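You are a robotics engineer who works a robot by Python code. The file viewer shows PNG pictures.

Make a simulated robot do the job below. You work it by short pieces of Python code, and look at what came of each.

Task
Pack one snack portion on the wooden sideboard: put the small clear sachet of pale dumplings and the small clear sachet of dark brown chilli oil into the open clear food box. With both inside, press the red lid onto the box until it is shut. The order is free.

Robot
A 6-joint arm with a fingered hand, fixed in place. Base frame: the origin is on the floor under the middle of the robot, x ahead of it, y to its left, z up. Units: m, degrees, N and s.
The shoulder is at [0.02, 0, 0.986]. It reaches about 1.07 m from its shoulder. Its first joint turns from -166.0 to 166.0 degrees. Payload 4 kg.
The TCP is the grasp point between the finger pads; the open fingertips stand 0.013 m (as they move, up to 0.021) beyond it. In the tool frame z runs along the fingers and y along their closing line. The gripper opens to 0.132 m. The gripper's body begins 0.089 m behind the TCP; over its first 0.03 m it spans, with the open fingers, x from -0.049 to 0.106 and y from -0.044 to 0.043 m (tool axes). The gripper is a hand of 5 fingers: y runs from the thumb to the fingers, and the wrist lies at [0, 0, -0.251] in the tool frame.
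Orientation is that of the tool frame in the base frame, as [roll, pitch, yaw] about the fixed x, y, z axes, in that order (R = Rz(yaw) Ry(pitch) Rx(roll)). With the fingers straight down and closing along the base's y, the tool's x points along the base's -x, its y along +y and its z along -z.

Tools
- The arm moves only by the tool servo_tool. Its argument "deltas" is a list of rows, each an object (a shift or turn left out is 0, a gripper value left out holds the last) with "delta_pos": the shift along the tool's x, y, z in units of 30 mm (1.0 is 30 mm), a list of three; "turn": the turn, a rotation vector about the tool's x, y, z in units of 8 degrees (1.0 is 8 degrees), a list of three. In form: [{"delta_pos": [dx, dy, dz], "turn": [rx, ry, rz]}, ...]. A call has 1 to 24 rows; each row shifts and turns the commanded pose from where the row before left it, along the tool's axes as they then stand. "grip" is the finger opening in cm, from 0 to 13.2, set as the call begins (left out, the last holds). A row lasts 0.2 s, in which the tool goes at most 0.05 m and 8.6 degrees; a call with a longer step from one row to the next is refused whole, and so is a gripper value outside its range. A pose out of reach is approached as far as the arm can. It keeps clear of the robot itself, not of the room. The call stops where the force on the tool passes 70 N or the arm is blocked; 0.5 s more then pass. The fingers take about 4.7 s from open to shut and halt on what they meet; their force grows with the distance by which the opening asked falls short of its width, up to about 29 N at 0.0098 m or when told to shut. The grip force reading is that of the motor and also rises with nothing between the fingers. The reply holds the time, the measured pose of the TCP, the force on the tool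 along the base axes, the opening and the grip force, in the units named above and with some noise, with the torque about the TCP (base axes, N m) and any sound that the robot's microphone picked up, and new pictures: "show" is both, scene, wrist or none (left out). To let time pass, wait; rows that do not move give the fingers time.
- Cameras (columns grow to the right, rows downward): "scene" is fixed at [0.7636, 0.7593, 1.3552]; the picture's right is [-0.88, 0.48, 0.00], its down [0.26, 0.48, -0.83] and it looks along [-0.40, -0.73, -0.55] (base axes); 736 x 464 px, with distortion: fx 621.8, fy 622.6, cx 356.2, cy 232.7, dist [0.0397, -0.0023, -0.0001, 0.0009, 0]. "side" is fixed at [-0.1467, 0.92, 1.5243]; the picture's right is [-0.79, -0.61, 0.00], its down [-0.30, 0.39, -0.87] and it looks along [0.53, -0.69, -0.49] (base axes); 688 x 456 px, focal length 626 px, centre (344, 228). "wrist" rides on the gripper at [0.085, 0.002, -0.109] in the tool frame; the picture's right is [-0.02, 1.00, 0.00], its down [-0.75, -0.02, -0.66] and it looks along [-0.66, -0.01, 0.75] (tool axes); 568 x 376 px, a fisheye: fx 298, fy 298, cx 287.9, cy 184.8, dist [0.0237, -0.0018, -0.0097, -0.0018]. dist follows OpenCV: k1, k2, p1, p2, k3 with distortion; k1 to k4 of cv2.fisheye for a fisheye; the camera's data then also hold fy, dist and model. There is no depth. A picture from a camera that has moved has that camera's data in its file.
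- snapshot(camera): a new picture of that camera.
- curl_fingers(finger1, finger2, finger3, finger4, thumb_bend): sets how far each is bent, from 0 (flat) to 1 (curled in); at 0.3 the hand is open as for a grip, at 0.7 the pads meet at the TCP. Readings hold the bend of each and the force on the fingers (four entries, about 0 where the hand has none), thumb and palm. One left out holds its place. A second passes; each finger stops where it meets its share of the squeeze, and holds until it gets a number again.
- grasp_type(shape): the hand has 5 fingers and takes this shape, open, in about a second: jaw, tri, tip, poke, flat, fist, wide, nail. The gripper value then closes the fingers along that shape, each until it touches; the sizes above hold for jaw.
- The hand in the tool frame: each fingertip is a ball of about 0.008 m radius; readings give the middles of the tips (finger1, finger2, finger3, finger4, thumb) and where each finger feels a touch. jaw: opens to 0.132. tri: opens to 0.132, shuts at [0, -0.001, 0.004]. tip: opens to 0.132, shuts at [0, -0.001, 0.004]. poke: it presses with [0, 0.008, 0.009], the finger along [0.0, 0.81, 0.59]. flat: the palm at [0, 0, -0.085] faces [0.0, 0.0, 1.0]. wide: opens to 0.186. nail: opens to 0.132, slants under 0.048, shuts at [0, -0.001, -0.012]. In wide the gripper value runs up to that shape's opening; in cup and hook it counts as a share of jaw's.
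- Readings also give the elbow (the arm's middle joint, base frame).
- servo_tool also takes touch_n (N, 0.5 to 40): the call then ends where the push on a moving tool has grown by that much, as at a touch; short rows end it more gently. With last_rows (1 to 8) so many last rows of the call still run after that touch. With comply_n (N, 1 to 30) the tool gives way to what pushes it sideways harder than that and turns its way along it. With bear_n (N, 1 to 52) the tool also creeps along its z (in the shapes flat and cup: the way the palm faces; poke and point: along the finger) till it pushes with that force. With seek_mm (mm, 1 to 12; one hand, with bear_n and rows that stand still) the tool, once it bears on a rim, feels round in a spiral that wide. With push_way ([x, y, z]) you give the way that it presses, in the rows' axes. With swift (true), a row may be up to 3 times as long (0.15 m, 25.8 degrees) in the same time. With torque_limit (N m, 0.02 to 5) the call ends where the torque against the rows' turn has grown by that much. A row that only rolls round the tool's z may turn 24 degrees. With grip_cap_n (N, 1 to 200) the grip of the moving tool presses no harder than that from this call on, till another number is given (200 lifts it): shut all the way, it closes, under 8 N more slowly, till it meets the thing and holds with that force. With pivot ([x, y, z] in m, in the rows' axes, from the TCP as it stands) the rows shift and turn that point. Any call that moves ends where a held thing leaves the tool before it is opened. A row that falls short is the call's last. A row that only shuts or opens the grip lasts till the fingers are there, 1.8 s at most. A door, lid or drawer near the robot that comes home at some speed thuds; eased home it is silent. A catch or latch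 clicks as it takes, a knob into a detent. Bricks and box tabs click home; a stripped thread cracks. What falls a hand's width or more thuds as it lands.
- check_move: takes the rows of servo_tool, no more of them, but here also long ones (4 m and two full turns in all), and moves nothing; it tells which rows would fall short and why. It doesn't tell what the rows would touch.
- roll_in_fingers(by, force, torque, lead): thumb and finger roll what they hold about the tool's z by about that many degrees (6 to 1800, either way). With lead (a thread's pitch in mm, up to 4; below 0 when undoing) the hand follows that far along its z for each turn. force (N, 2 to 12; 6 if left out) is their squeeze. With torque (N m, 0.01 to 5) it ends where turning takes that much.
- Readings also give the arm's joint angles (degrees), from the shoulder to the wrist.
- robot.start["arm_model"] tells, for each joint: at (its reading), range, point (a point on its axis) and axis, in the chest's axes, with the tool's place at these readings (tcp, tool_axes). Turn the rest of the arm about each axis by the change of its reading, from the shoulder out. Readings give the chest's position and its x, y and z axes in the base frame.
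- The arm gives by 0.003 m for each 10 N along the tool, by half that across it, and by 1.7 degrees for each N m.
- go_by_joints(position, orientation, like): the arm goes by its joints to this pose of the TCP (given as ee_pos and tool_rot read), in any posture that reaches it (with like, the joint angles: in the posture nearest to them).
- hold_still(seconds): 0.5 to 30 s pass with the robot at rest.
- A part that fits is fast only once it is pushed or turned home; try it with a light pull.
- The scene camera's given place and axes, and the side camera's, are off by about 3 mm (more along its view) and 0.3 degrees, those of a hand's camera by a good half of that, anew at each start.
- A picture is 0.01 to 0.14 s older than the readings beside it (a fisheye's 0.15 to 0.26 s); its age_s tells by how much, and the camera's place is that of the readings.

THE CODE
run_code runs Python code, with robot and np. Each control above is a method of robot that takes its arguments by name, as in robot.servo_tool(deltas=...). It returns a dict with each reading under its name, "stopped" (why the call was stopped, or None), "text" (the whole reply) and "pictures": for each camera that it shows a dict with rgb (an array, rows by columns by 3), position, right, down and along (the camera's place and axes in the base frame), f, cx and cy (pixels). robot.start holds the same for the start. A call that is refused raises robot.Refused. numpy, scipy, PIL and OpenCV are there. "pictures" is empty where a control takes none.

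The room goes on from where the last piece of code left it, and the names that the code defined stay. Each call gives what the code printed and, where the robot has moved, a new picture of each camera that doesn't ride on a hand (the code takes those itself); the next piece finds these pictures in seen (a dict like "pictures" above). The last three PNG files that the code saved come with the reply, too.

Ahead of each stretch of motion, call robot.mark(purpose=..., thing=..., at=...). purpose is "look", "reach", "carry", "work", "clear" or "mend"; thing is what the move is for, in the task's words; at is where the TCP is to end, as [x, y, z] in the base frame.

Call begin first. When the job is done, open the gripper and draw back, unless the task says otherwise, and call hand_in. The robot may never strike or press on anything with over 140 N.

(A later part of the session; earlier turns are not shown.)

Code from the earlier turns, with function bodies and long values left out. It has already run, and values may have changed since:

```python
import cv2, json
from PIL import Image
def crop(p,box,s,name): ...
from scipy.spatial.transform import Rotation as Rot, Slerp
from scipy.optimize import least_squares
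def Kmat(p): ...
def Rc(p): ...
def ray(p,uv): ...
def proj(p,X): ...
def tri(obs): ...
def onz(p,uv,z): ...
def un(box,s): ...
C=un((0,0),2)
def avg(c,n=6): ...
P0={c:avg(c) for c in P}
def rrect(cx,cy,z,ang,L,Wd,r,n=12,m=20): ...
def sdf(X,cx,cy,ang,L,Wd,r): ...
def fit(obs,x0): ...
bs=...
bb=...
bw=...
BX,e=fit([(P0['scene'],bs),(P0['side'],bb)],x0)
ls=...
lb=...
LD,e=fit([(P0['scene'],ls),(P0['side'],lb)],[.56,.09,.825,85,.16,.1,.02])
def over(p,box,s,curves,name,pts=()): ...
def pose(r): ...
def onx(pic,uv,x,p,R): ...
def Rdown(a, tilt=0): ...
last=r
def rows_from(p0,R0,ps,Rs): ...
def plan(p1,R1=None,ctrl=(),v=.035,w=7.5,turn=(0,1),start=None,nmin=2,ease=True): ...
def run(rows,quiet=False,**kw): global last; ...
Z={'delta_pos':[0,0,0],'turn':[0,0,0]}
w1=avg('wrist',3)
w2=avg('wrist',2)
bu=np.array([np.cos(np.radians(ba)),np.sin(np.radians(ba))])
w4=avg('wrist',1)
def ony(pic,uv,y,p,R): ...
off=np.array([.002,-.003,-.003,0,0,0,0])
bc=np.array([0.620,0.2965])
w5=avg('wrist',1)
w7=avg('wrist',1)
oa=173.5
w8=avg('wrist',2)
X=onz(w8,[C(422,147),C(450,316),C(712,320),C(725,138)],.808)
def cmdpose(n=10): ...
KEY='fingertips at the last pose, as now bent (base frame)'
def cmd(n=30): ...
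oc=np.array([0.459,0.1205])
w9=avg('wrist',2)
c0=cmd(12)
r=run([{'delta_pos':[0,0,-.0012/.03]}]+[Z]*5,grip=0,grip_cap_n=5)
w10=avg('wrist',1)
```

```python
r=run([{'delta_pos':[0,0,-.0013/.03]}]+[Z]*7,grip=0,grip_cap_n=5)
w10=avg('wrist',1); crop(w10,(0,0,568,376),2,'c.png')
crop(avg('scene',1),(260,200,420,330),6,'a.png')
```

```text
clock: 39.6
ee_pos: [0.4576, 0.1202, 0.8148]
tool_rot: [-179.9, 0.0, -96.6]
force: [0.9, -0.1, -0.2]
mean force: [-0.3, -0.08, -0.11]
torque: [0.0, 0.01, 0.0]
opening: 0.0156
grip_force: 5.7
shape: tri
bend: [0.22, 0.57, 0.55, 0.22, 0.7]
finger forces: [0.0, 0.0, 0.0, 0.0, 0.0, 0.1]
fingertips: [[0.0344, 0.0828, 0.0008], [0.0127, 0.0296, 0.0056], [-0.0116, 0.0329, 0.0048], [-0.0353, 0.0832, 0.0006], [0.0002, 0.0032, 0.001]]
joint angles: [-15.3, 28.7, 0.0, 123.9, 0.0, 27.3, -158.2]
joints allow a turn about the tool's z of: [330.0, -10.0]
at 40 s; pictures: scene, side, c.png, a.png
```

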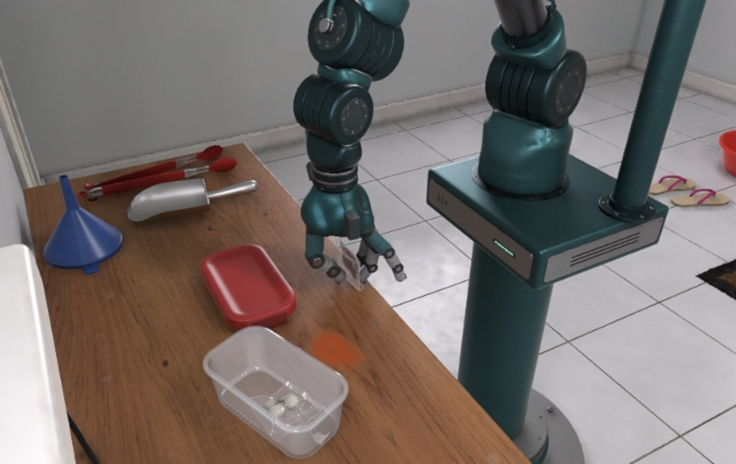

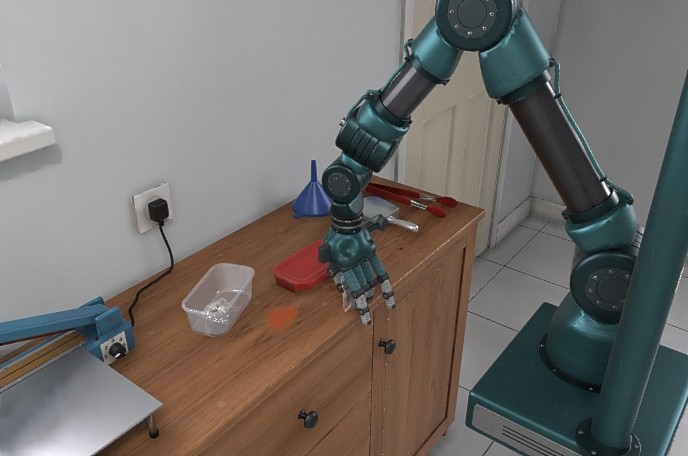

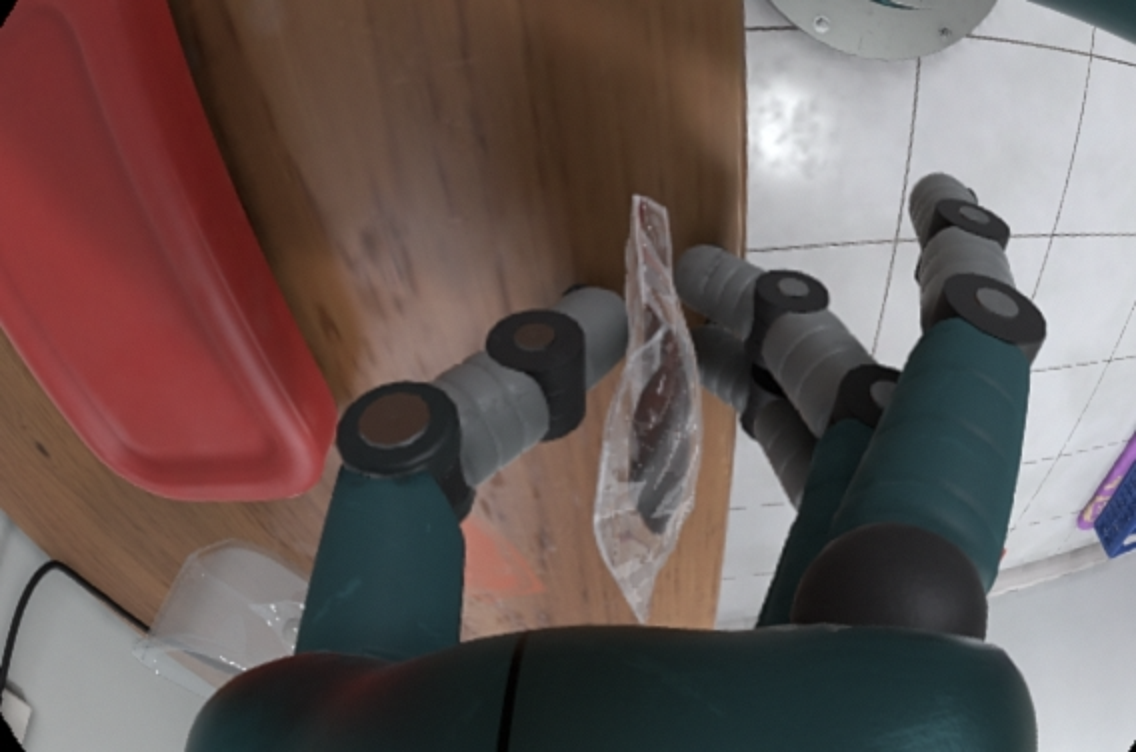

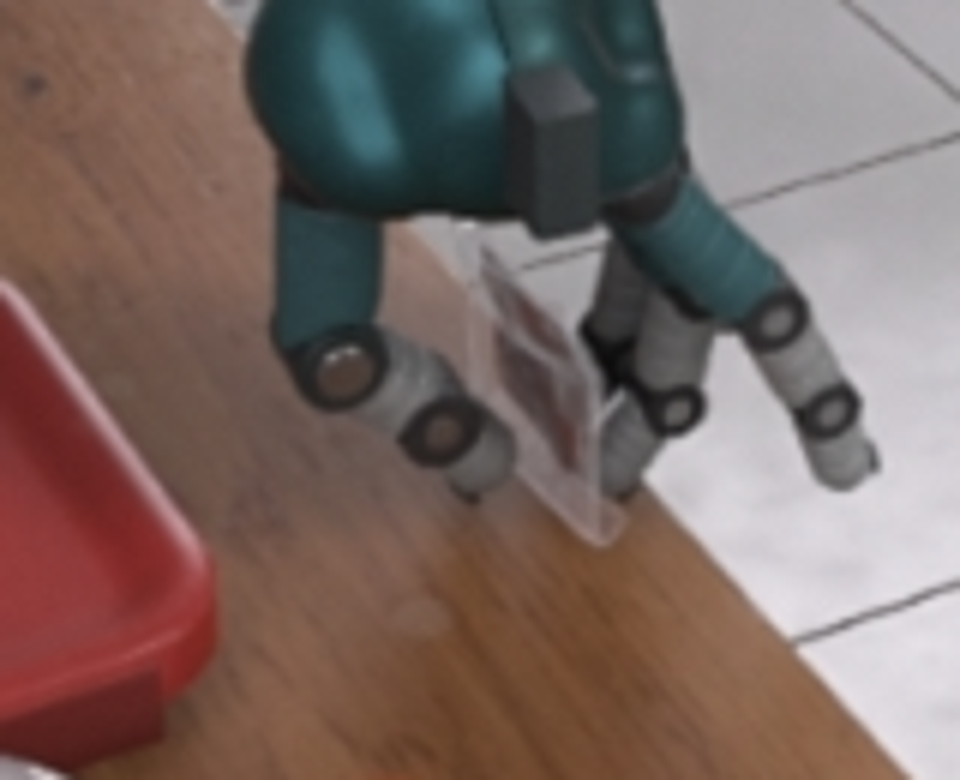

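```python
t=bc+.0*bu
robot.mark(purpose='carry',thing='sachet of dark brown chilli oil',at=[*t,0.845])
c0=cmd(12); p=c0[0]
r=run(plan([p[0]+.008,p[1]+.004,.855],Rdown(oa),ctrl=[[p[0],p[1],.835]],v=.008,start=c0))
w11=avg('wrist',1); crop(w11,(0,0,568,376),2,'c.png')
crop(avg('scene',2),(260,180,420,310),6,'a.png')
crop(avg('side',2),(290,220,410,330),7,'b.png')
```

```text
clock: 41.1
ee_pos: [0.4604, 0.1219, 0.8327]
tool_rot: [-179.7, 0.1, -96.5]
force: [-0.9, 0.5, -0.8]
torque: [-0.02, 0.04, -0.04]
opening: 0.0139
grip_force: 0.0
shape: tri
bend: [0.05, 0.58, 0.56, 0.05, 0.7]
finger forces: [0.0, 0.0, 0.1, 0.0, 0.1, 0.0]
fingertips: [[0.035, 0.0994, -0.0095], [0.0119, 0.0282, 0.0055], [-0.0125, 0.0309, 0.0052], [-0.0346, 0.0989, -0.0089], [0.0006, -0.0007, 0.0021]]
joint angles: [-15.5, 27.0, 0.0, 122.9, 0.0, 30.0, -158.0]
joints allow a turn about the tool's z of: [330.0, -10.0]
stopped in row 4: the held thing left the tool; the commanded pose is now the measured one
at 42 s; pictures: scene, side, c.png, a.png, b.png
```

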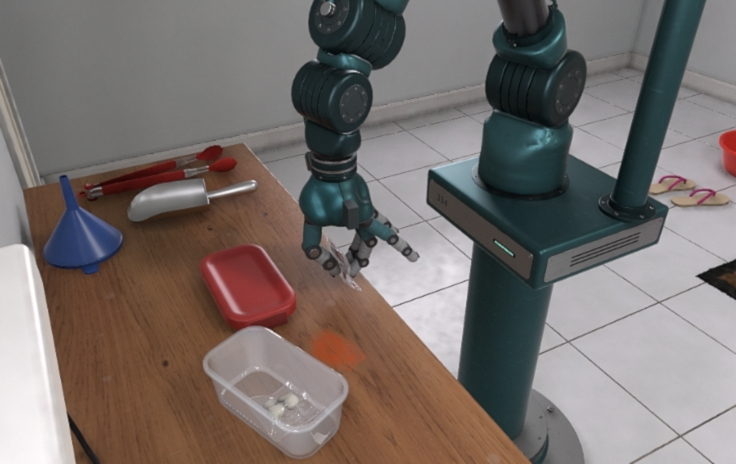

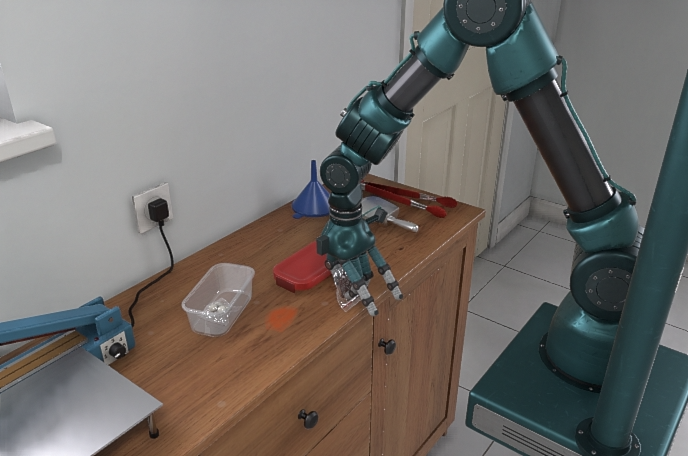

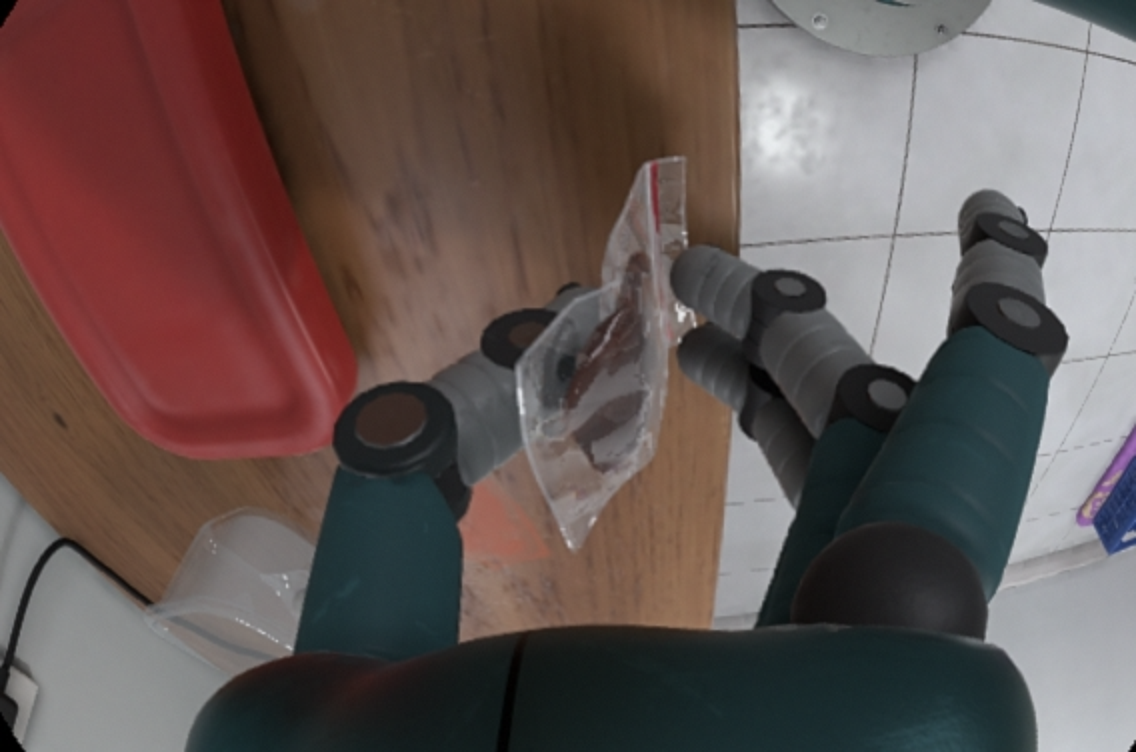

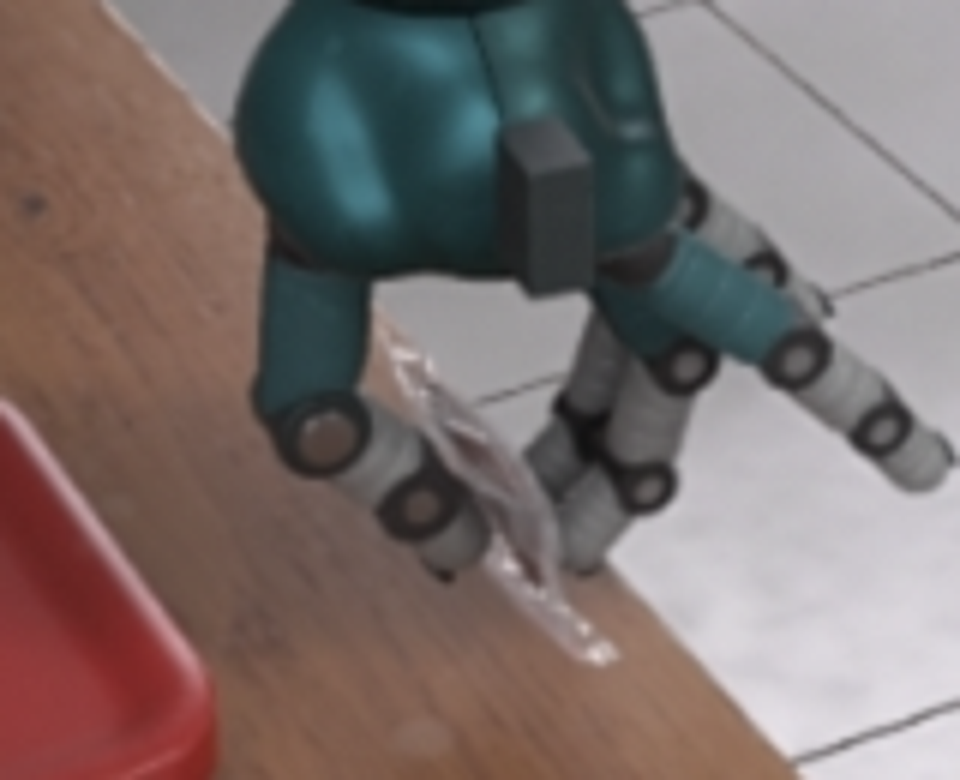

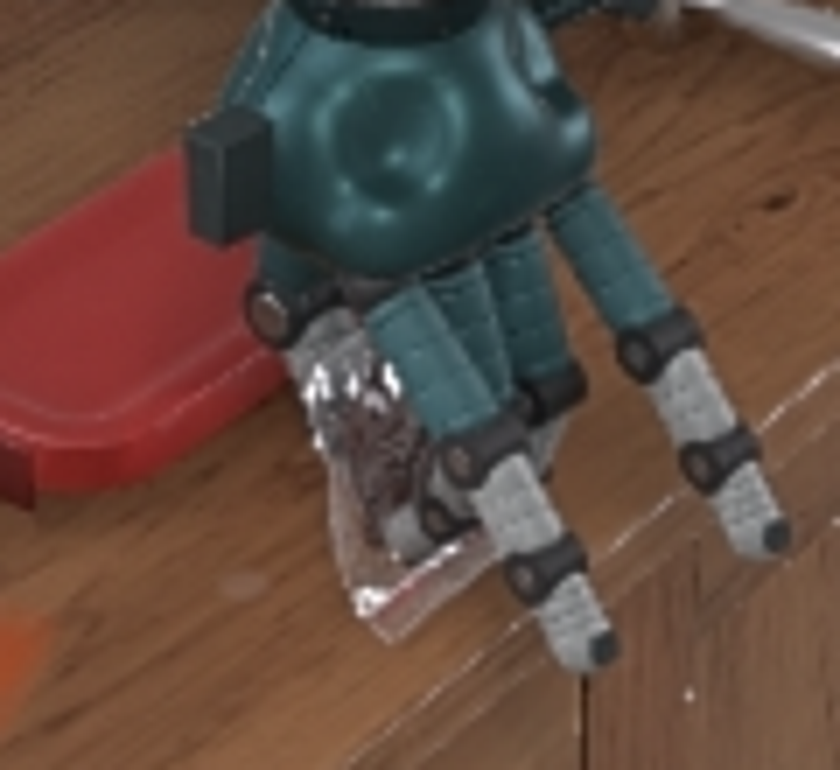

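```python
robot.mark(purpose='mend',thing='sachet of dark brown chilli oil',at=last['ee_pos'])
r=run([Z]*6,grip=0,grip_cap_n=8)
w11=avg('wrist',1); crop(w11,(0,0,568,376),2,'c.png')
crop(avg('scene',2),(260,180,420,310),6,'a.png')
crop(avg('side',2),(290,220,410,330),7,'b.png')
```

```text
clock: 44.0
ee_pos: [0.4602, 0.1218, 0.833]
tool_rot: [-179.8, 0.1, -96.5]
force: [-0.6, -0.1, 0.7]
mean force: [0.03, -0.22, 0.07]
torque: [0.01, 0.01, -0.02]
opening: 0.0
grip_force: 8.4
shape: tri
bend: [0.14, 0.69, 0.69, 0.14, 0.7]
finger forces: [0.0, 0.0, 0.0, 0.0, 0.0, 0.0]
fingertips: [[0.0348, 0.09, -0.0027], [0.0115, 0.008, 0.0069], [-0.0124, 0.0089, 0.0073], [-0.0348, 0.0902, -0.0032], [0.0005, -0.0063, 0.0036]]
joint angles: [-15.5, 27.0, 0.0, 122.9, 0.0, 30.0, -158.0]
joints allow a turn about the tool's z of: [330.0, -10.0]
at 45 s; pictures: scene, side, c.png, a.png, b.png
```

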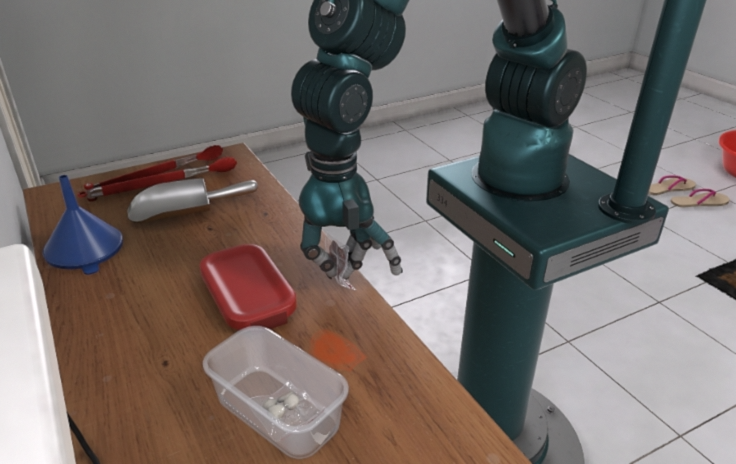

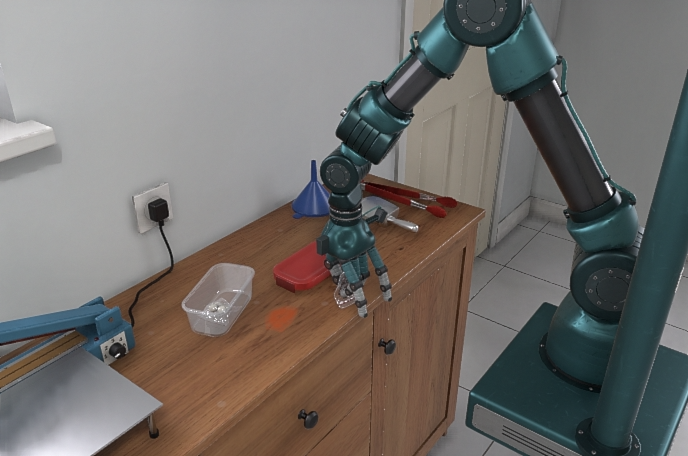

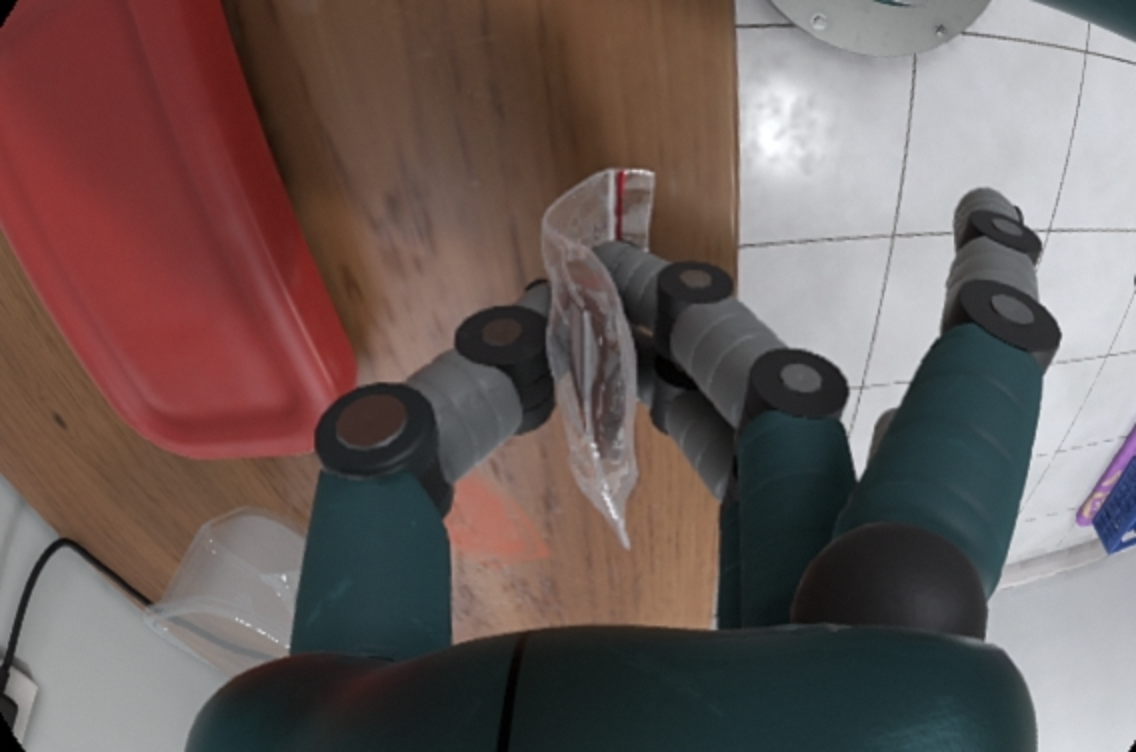

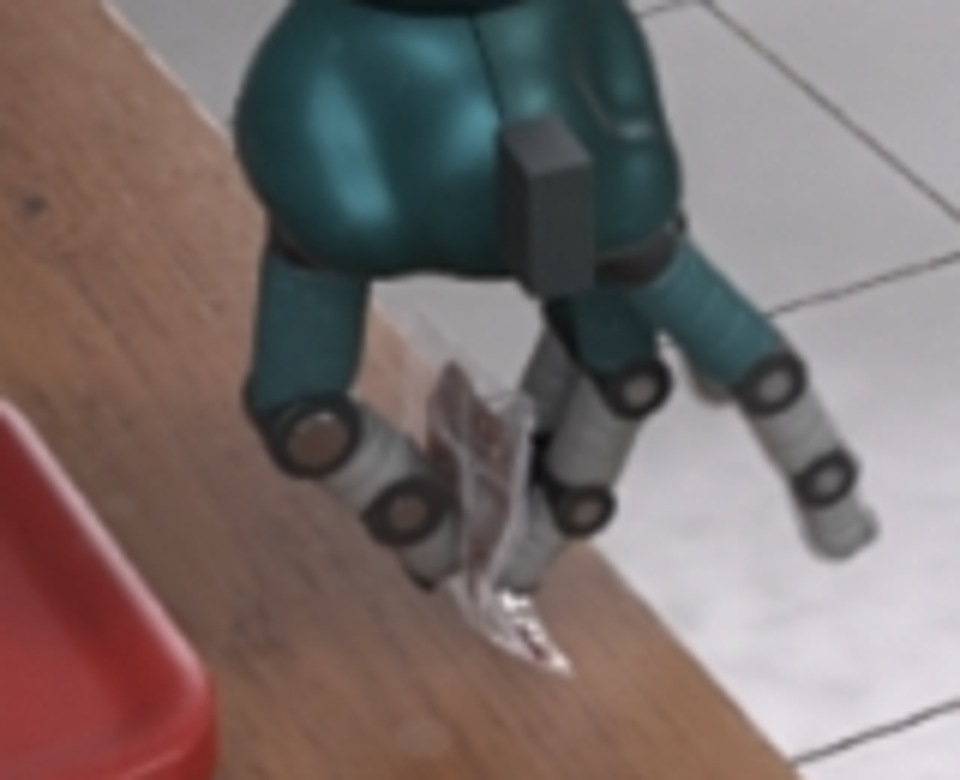

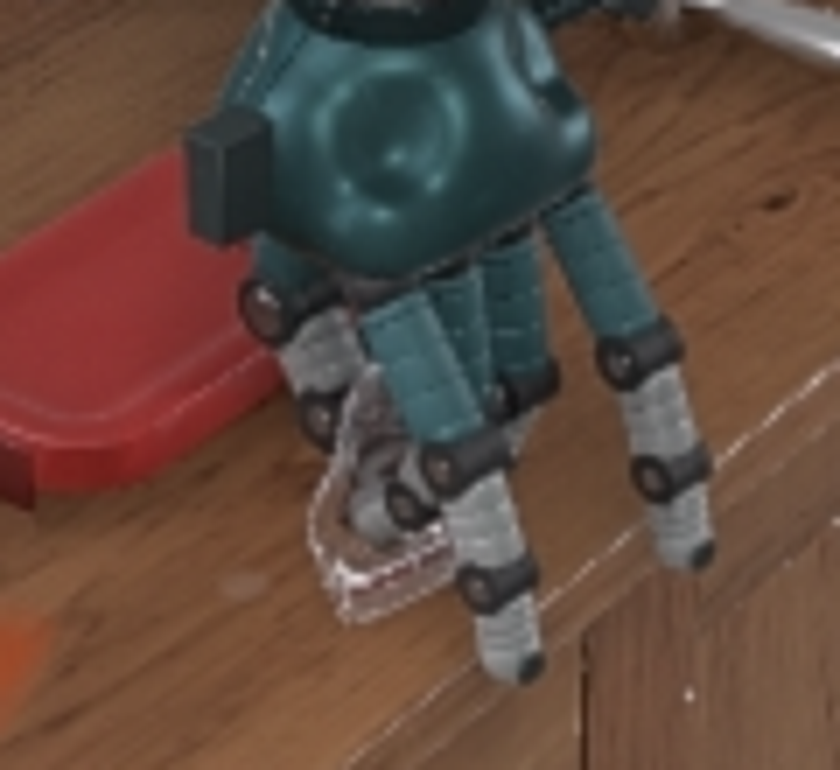

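```python
robot.mark(purpose='carry',thing='sachet of dark brown chilli oil',at=[*t,0.848])
c0=cmd(12); p=c0[0]
r=run(plan([p[0]+.02,p[1]+.025,.90],Rdown(oa-8),ctrl=[[p[0],p[1],.88]],v=.012,start=c0,turn=(.35,1)))
w12=avg('wrist',1); crop(w12,(0,0,568,376),2,'c.png')
crop(avg('scene',2),(250,150,410,300),6,'a.png')
crop(avg('side',2),(260,190,380,310),7,'b.png')
```

```text
clock: 48.3
ee_pos: [0.4822, 0.1466, 0.9046]
tool_rot: [-179.8, -0.2, -104.3]
force: [1.0, 0.2, -0.3]
torque: [0.07, 0.0, -0.02]
opening: 0.0
grip_force: 8.3
shape: tri
bend: [0.27, 0.72, 0.72, 0.27, 0.7]
finger forces: [0.1, 0.0, 0.1, 0.0, 0.1, 0.1]
fingertips: [[0.0352, 0.0768, 0.0037], [0.0117, 0.0044, 0.004], [-0.0128, 0.0036, 0.0035], [-0.0356, 0.0767, 0.0042], [0.0004, -0.0114, 0.0058]]
joint angles: [-17.8, 22.5, 0.0, 114.9, 0.1, 42.4, -148.0]
joints allow a turn about the tool's z of: [320.0, -20.0]
at 49 s; pictures: scene, side, c.png, a.png, b.png
```

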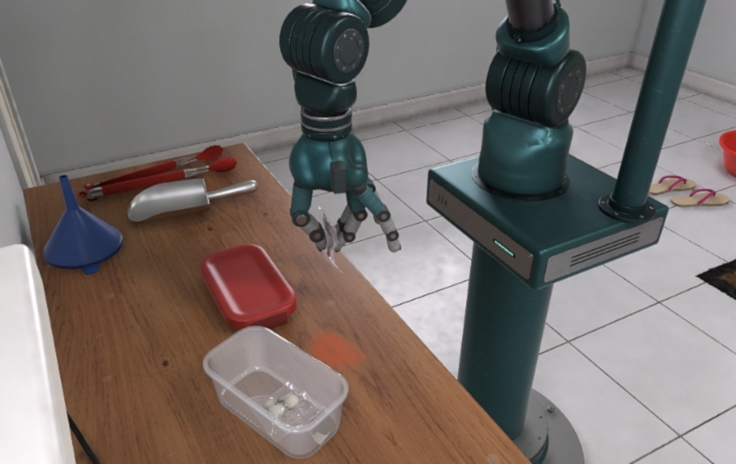

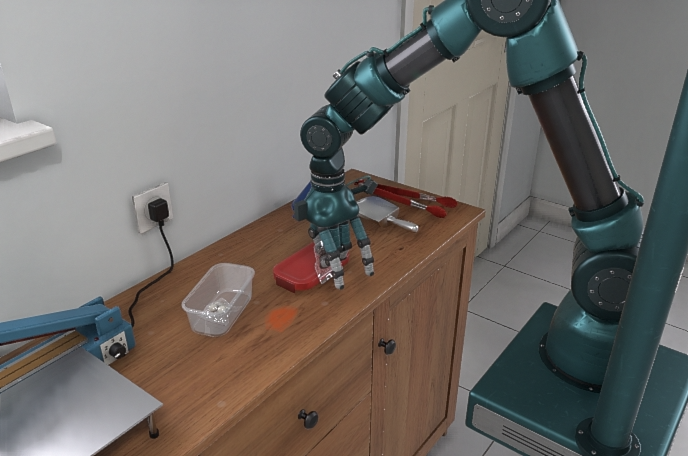

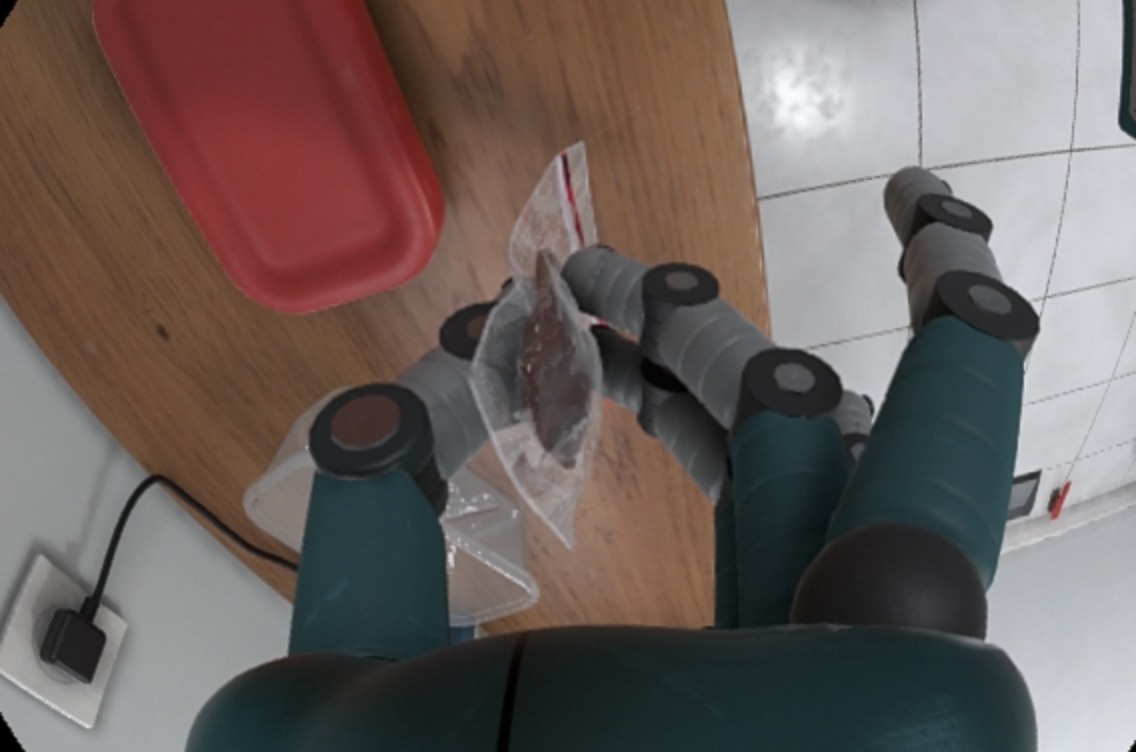

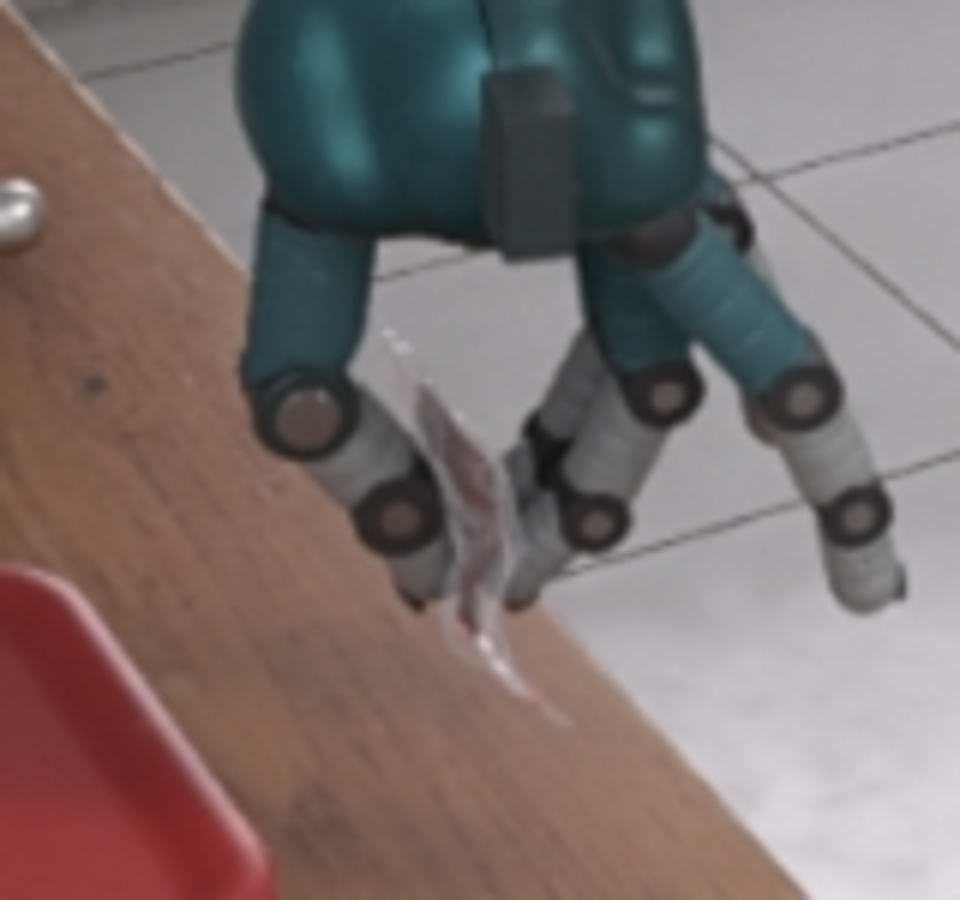

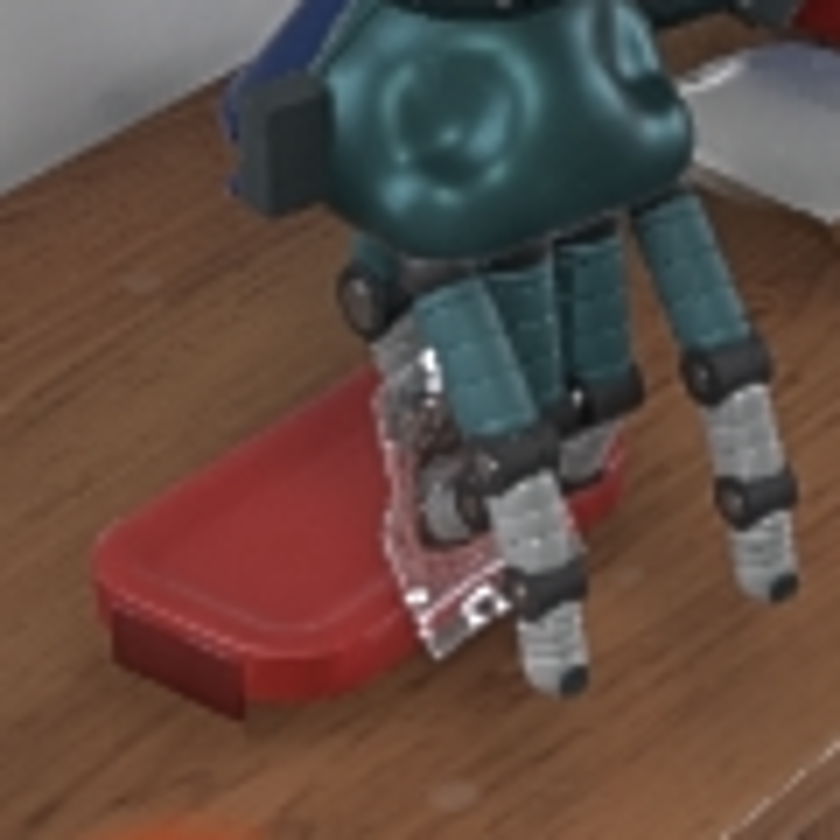

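```python
ZT=.8003; res=.0007
gx=np.arange(.41,.82,res); gy=np.arange(-.15,.55,res)
GX,GY=np.meshgrid(gx,gy); G=np.c_[GX.ravel(),GY.ravel(),np.full(GX.size,ZT)]
def proj(p,X):
    X=np.array(X,float).reshape(-1,3); c=(X-p['position'])@Rc(p).T
    if p.get('model')=='fisheye':
        r=np.hypot(c[:,0],c[:,1]); th=np.arctan2(r,c[:,2]); k=p['dist']; t=np.minimum(th,1.3)
        td=th*(1+k[0]*t**2+k[1]*t**4+k[2]*t**6+k[3]*t**8)
        uv=np.c_[p['f']*td*c[:,0]/r+p['cx'],p['fy']*td*c[:,1]/r+p['cy']]
    else:
        x=c[:,0]/c[:,2];y=c[:,1]/c[:,2];k1,k2,p1,p2,k3=p.get('dist',np.zeros(5));r2=x*x+y*y;f=1+k1*r2+k2*r2**2+k3*r2**3
        uv=np.c_[p['f']*(x*f+2*p1*x*y+p2*(r2+2*x*x))+p['cx'],p.get('fy',p['f'])*(y*f+p1*(r2+2*y*y)+2*p2*x*y)+p['cy']]
    return uv[0] if len(uv)==1 else uv
def ortho(p):
    uv=proj(p,G).astype(np.float32).reshape(*GX.shape,2)
    im=cv2.remap(p['rgb'],uv[...,0],uv[...,1],cv2.INTER_CUBIC)
    h=cv2.cvtColor(cv2.GaussianBlur(im,(0,0),1.5),cv2.COLOR_RGB2HSV)
    m=((h[...,0]>=8)&(h[...,0]<=19)&(h[...,1]>75)&(h[...,2]>45)).astype(np.uint8)
    m=cv2.morphologyEx(m,cv2.MORPH_CLOSE,np.ones((13,13),np.uint8)); m=cv2.erode(m,np.ones((13,13),np.uint8))
    g=np.log(im.astype(np.float32).sum(2)+10); g=cv2.GaussianBlur(g,(0,0),1.5)-cv2.GaussianBlur(g,(0,0),7)
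    return im,g,m
V={'scene':P0['scene'],'side':P0['side'],'w0':P0['wrist'],'w1':w1,'w2':w2,'w4':w4,'w5':w5,'w7':w7,'w8':w8,'w9':w9,'w11':w11,'w12':w12}
O={k:ortho(v) for k,v in V.items()}
def match(O,V,h=26,s=14):
    M=[];ks=list(V)
    for i,a in enumerate(ks):
        for b in ks[i+1:]:
            mm=cv2.erode(O[a][2]&O[b][2],np.ones((2*h+1,2*h+1),np.uint8),borderValue=0)
            for y in range(h+s,len(gy)-h-s,24):
                for x in range(h+s,len(gx)-h-s,24):
                    if not mm[y,x]: continue
                    c=cv2.matchTemplate(O[b][1][y-h-s:y+h+s+1,x-h-s:x+h+s+1],O[a][1][y-h:y+h+1,x-h:x+h+1],cv2.TM_CCOEFF_NORMED)
                    _,mx,_,(u,v)=cv2.minMaxLoc(c)
                    if mx<.75 or min(u,v)<1 or max(u,v)>2*s-1: continue
                    du=(c[v,u-1]-c[v,u+1])/(2*(c[v,u-1]+c[v,u+1]-2*mx)); dv=(c[v-1,u]-c[v+1,u])/(2*(c[v-1,u]+c[v+1,u]-2*mx))
                    Xa=np.array([gx[x],gy[y],ZT]); Xb=Xa+[(u+du-s)*res,(v+dv-s)*res,0]
                    M.append((a,b,proj(V[a],Xa),proj(V[b],Xb),Xb-Xa))
    return M
M=match(O,V)
from collections import defaultdict
PR=defaultdict(list)
for m in M: PR[m[:2]].append(m)
for k,v in PR.items(): print(k,len(v),np.round(np.median([m[4] for m in v],0)[:2]*1000,1))
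Image.fromarray(np.hstack([O[k][0] for k in ['scene','w4','w12']])).save('a.png')
```

```text
('scene', 'side') 147 [4.2 2.3]
('scene', 'w0') 98 [ 6.7 -0.6]
('scene', 'w1') 30 [5.9 0.6]
('scene', 'w2') 10 [ 5. -0.]
('scene', 'w4') 60 [2.4 1.9]
('scene', 'w5') 28 [3.7 1.2]
('scene', 'w7') 11 [ 7.7 -0.8]
('scene', 'w8') 28 [-2.3 -6. ]
('scene', 'w9') 16 [ 1.4 -4.5]
('scene', 'w11') 23 [ 3.4 -2.7]
('scene', 'w12') 77 [ 3.8 -2.3]
('side', 'w0') 221 [ 1.2 -2.7]
('side', 'w1') 28 [ 2.  -1.9]
('side', 'w2') 10 [ 1.1 -2. ]
('side', 'w4') 48 [-1.1 -0.2]
('side', 'w5') 25 [-0.3 -3. ]
('side', 'w7') 11 [ 2.6 -2. ]
('side', 'w8') 1 [-7.5 -9.1]
('side', 'w9') 4 [-3.  -7.7]
('side', 'w11') 6 [-0.9 -5.7]
('side', 'w12') 37 [ 0.7 -5.5]
('w0', 'w1') 5 [ 0.7 -0.1]
('w0', 'w2') 3 [ 1.2 -1.1]
('w0', 'w4') 11 [0.  1.3]
('w0', 'w5') 25 [-0.4  0.4]
('w0', 'w7') 9 [ 3.8 -1.2]
('w0', 'w8') 15 [-6.9 -7.2]
('w0', 'w9') 4 [-3.7 -5. ]
('w0', 'w11') 9 [-1.1 -2.6]
('w0', 'w12') 23 [-0.7 -3.1]
('w1', 'w2') 17 [-0.9 -0. ]
('w1', 'w4') 35 [-3.5  2.1]
('w2', 'w4') 22 [-2.6  1.8]
('w2', 'w12') 3 [-0.7 -1. ]
('w4', 'w5') 1 [0.2 0.2]
('w4', 'w8') 6 [-0.9 -6.5]
('w4', 'w9') 3 [-0.4 -3.4]
('w4', 'w11') 1 [ 0.1 -0.8]
('w4', 'w12') 15 [ 1.9 -3.3]
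('w5', 'w7') 16 [ 3.8 -2. ]
('w5', 'w8') 9 [-5.7 -5.9]
('w5', 'w11') 4 [-0.3 -3. ]
('w5', 'w12') 34 [-0.4 -3.4]
('w7', 'w8') 2 [-9. -4.]
('w7', 'w11') 1 [-3.6 -1.1]
('w7', 'w12') 14 [-4.1 -1.4]
('w8', 'w9') 28 [3.9 2.6]
('w8', 'w11') 37 [5.6 4.1]
('w8', 'w12') 33 [6.  3.5]
('w9', 'w11') 23 [1.9 1.7]
('w9', 'w12') 21 [2.  1.5]
('w11', 'w12') 30 [-0.1 -0.2]
at 49 s; pictures: a.png
```

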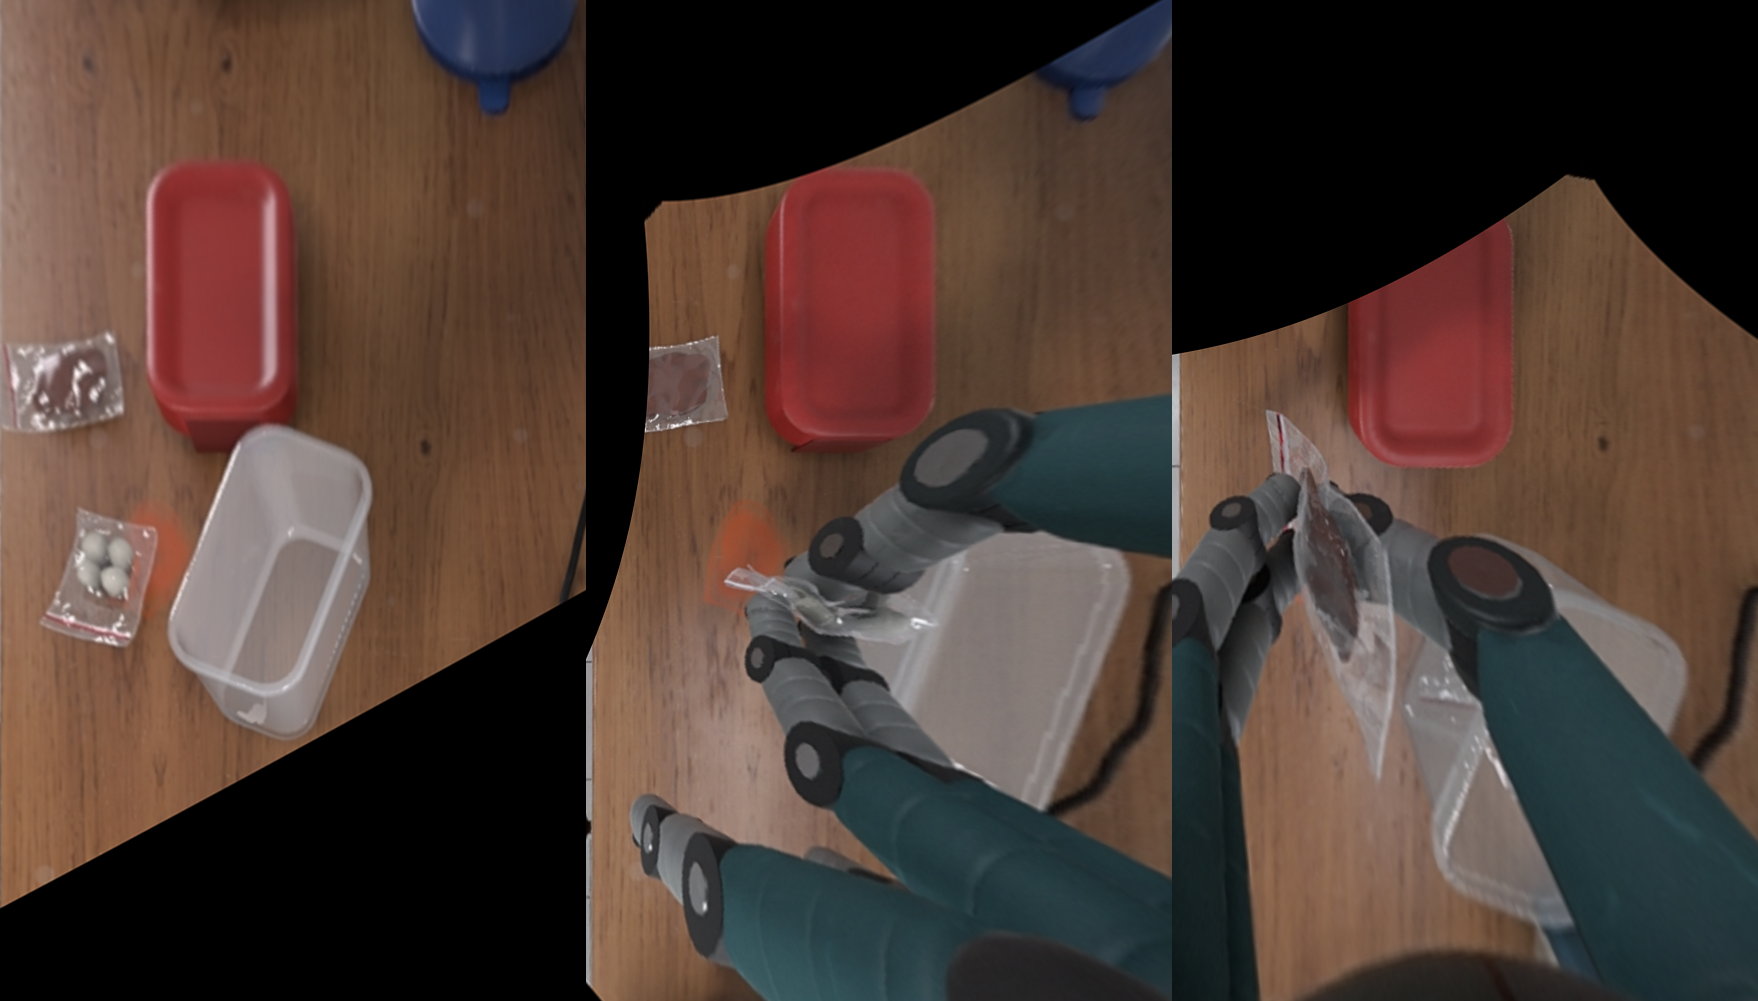

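```python
def adj(p,d):
    q=dict(p); Rm=Rc(p); q['position']=p['position']+Rm.T@d[:3]
    Rn=(Rm.T@Rot.from_rotvec(d[3:]).as_matrix()).T; q['right'],q['down'],q['along']=Rn; return q
def bundle(V,M):
    PR=defaultdict(list)
    for m in M: PR[m[:2]].append(m)
    ks=list(V)
    D={k:(np.atleast_2d(ray(V[k[0]],[m[2] for m in v]))@Rc(V[k[0]]).T,np.atleast_2d(ray(V[k[1]],[m[3] for m in v]))@Rc(V[k[1]]).T) for k,v in PR.items()}
    def cams(x):
        return {k:adj(V[k],x[6*i+6:6*i+12]+(x[:6] if k[0]=='w' else 0)) for i,k in enumerate(ks)}
    sg=np.concatenate([[.002]*3+[.0035]*3]+[([.001]*3+[.002]*3) if k[0]=='w' else ([.003,.003,.005]+[.005]*3) for k in ks])
    def hit(c,d):
        d=d@Rc(c); return (c['position']+d*((ZT-c['position'][2])/d[:,2])[:,None])[:,:2]
    def f(x):
        c=cams(x); e=np.concatenate([(hit(c[a],da)-hit(c[b],db)).ravel() for (a,b),(da,db) in D.items()])/.0007
        return np.r_[np.sign(e)*np.sqrt(np.log1p(e*e)),x/sg]
    s=least_squares(f,np.zeros(6*len(ks)+6),x_scale=sg)
    print('med res mm',np.median(np.abs(s.fun[:-len(sg)]))*.7)
    return s.x,cams(s.x)
xb,VC=bundle(V,M)
for k,d in zip(['mount']+list(V),xb.reshape(-1,6)): print(k,np.round(d[:3]*1000,1),np.round(np.degrees(d[3:]),2), np.round((VC[k]['position']-V[k]['position'])*1000,1) if k in V else '')
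CAL={'wrist':xb[:6],'scene':xb[6:12],'side':xb[12:18]}
def cam(c,n=3): return adj(avg(c,n),CAL[c])
BX2,e=fit([(VC['scene'],bs),(VC['side'],bb),(VC['w0'],bw)],BX);print(BX2,e)
LD2,e=fit([(VC['scene'],ls),(VC['side'],lb)],LD);print(LD2,e)
over(VC['w7'],(20,50,460,300),3,[rrect(*BX2)],'a.png')
over(VC['w4'],(0,40,400,320),3,[rrect(*BX2),rrect(*LD2)],'b.png')
over(VC['w12'],(0,0,400,320),3,[rrect(*BX2),rrect(*LD2)],'c.png')
p,R=pose(last)
a_=un((250,150),6); b_=un((260,190),7)
print('zip corner',R.T@(tri([(VC['scene'],a_(568,724)),(VC['side'],b_(436,660))])[0]-p))
```

```text
med res mm 0.12831226552188355
mount [ 0.1  0.7 -0.8] [-0.05 -0.19 -0.02] 
scene [-1.2  1.   0. ] [ 0.01 -0.42  0.02] [ 1.3 -0.1 -0.8]
side [ 1.2 -0.7  2.3] [ 0.1  -0.05 -0.07] [ 0.5 -2.6 -0.5]
w0 [ 0.4 -0.   0.9] [-0.05  0.02  0.05] [0.5 0.5 0.4]
w1 [-0.5 -0.   0.5] [0.13 0.   0.  ] [ 0.4 -0.3  0.7]
w2 [ 0.7 -0.3  0.2] [ 0.08 -0.03  0.01] [-0.3  0.7  0.7]
w4 [ 0.1  0.3 -0.5] [-0.04 -0.07 -0.09] [-0.2  0.2  1.7]
w5 [-0.5  0.5 -0.8] [-0.03  0.01  0.06] [ 0.1 -0.6  2. ]
w7 [-0.2 -1.8  0.6] [ 0.02  0.01 -0.05] [-0.9 -0.3 -0.6]
w8 [-0.5  1.7 -1.4] [-0.09 -0.    0.  ] [0.5 0.3 3.3]
w9 [ 0.  -0.1  0.6] [-0.09 -0.02  0.  ] [-0.1  0.3  0.6]
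w11 [ 0.5 -0.9  0.3] [-0.04 -0.05 -0.02] [-0.7 -0.4  0.2]
w12 [-0.   0.7 -0.5] [0.08 0.06 0.02] [-0.   0.2  2. ]
[  0.6215   0.2946   0.8586 112.0443   0.1571   0.0849   0.025 ] 0.0007645033263787439
[ 0.5792  0.0806  0.8256 89.661   0.1687  0.0966  0.0287] 0.0006699473180559729
zip corner [-0.0254  0.016   0.0409]
at 49 s; pictures: a.png, b.png, c.png
```

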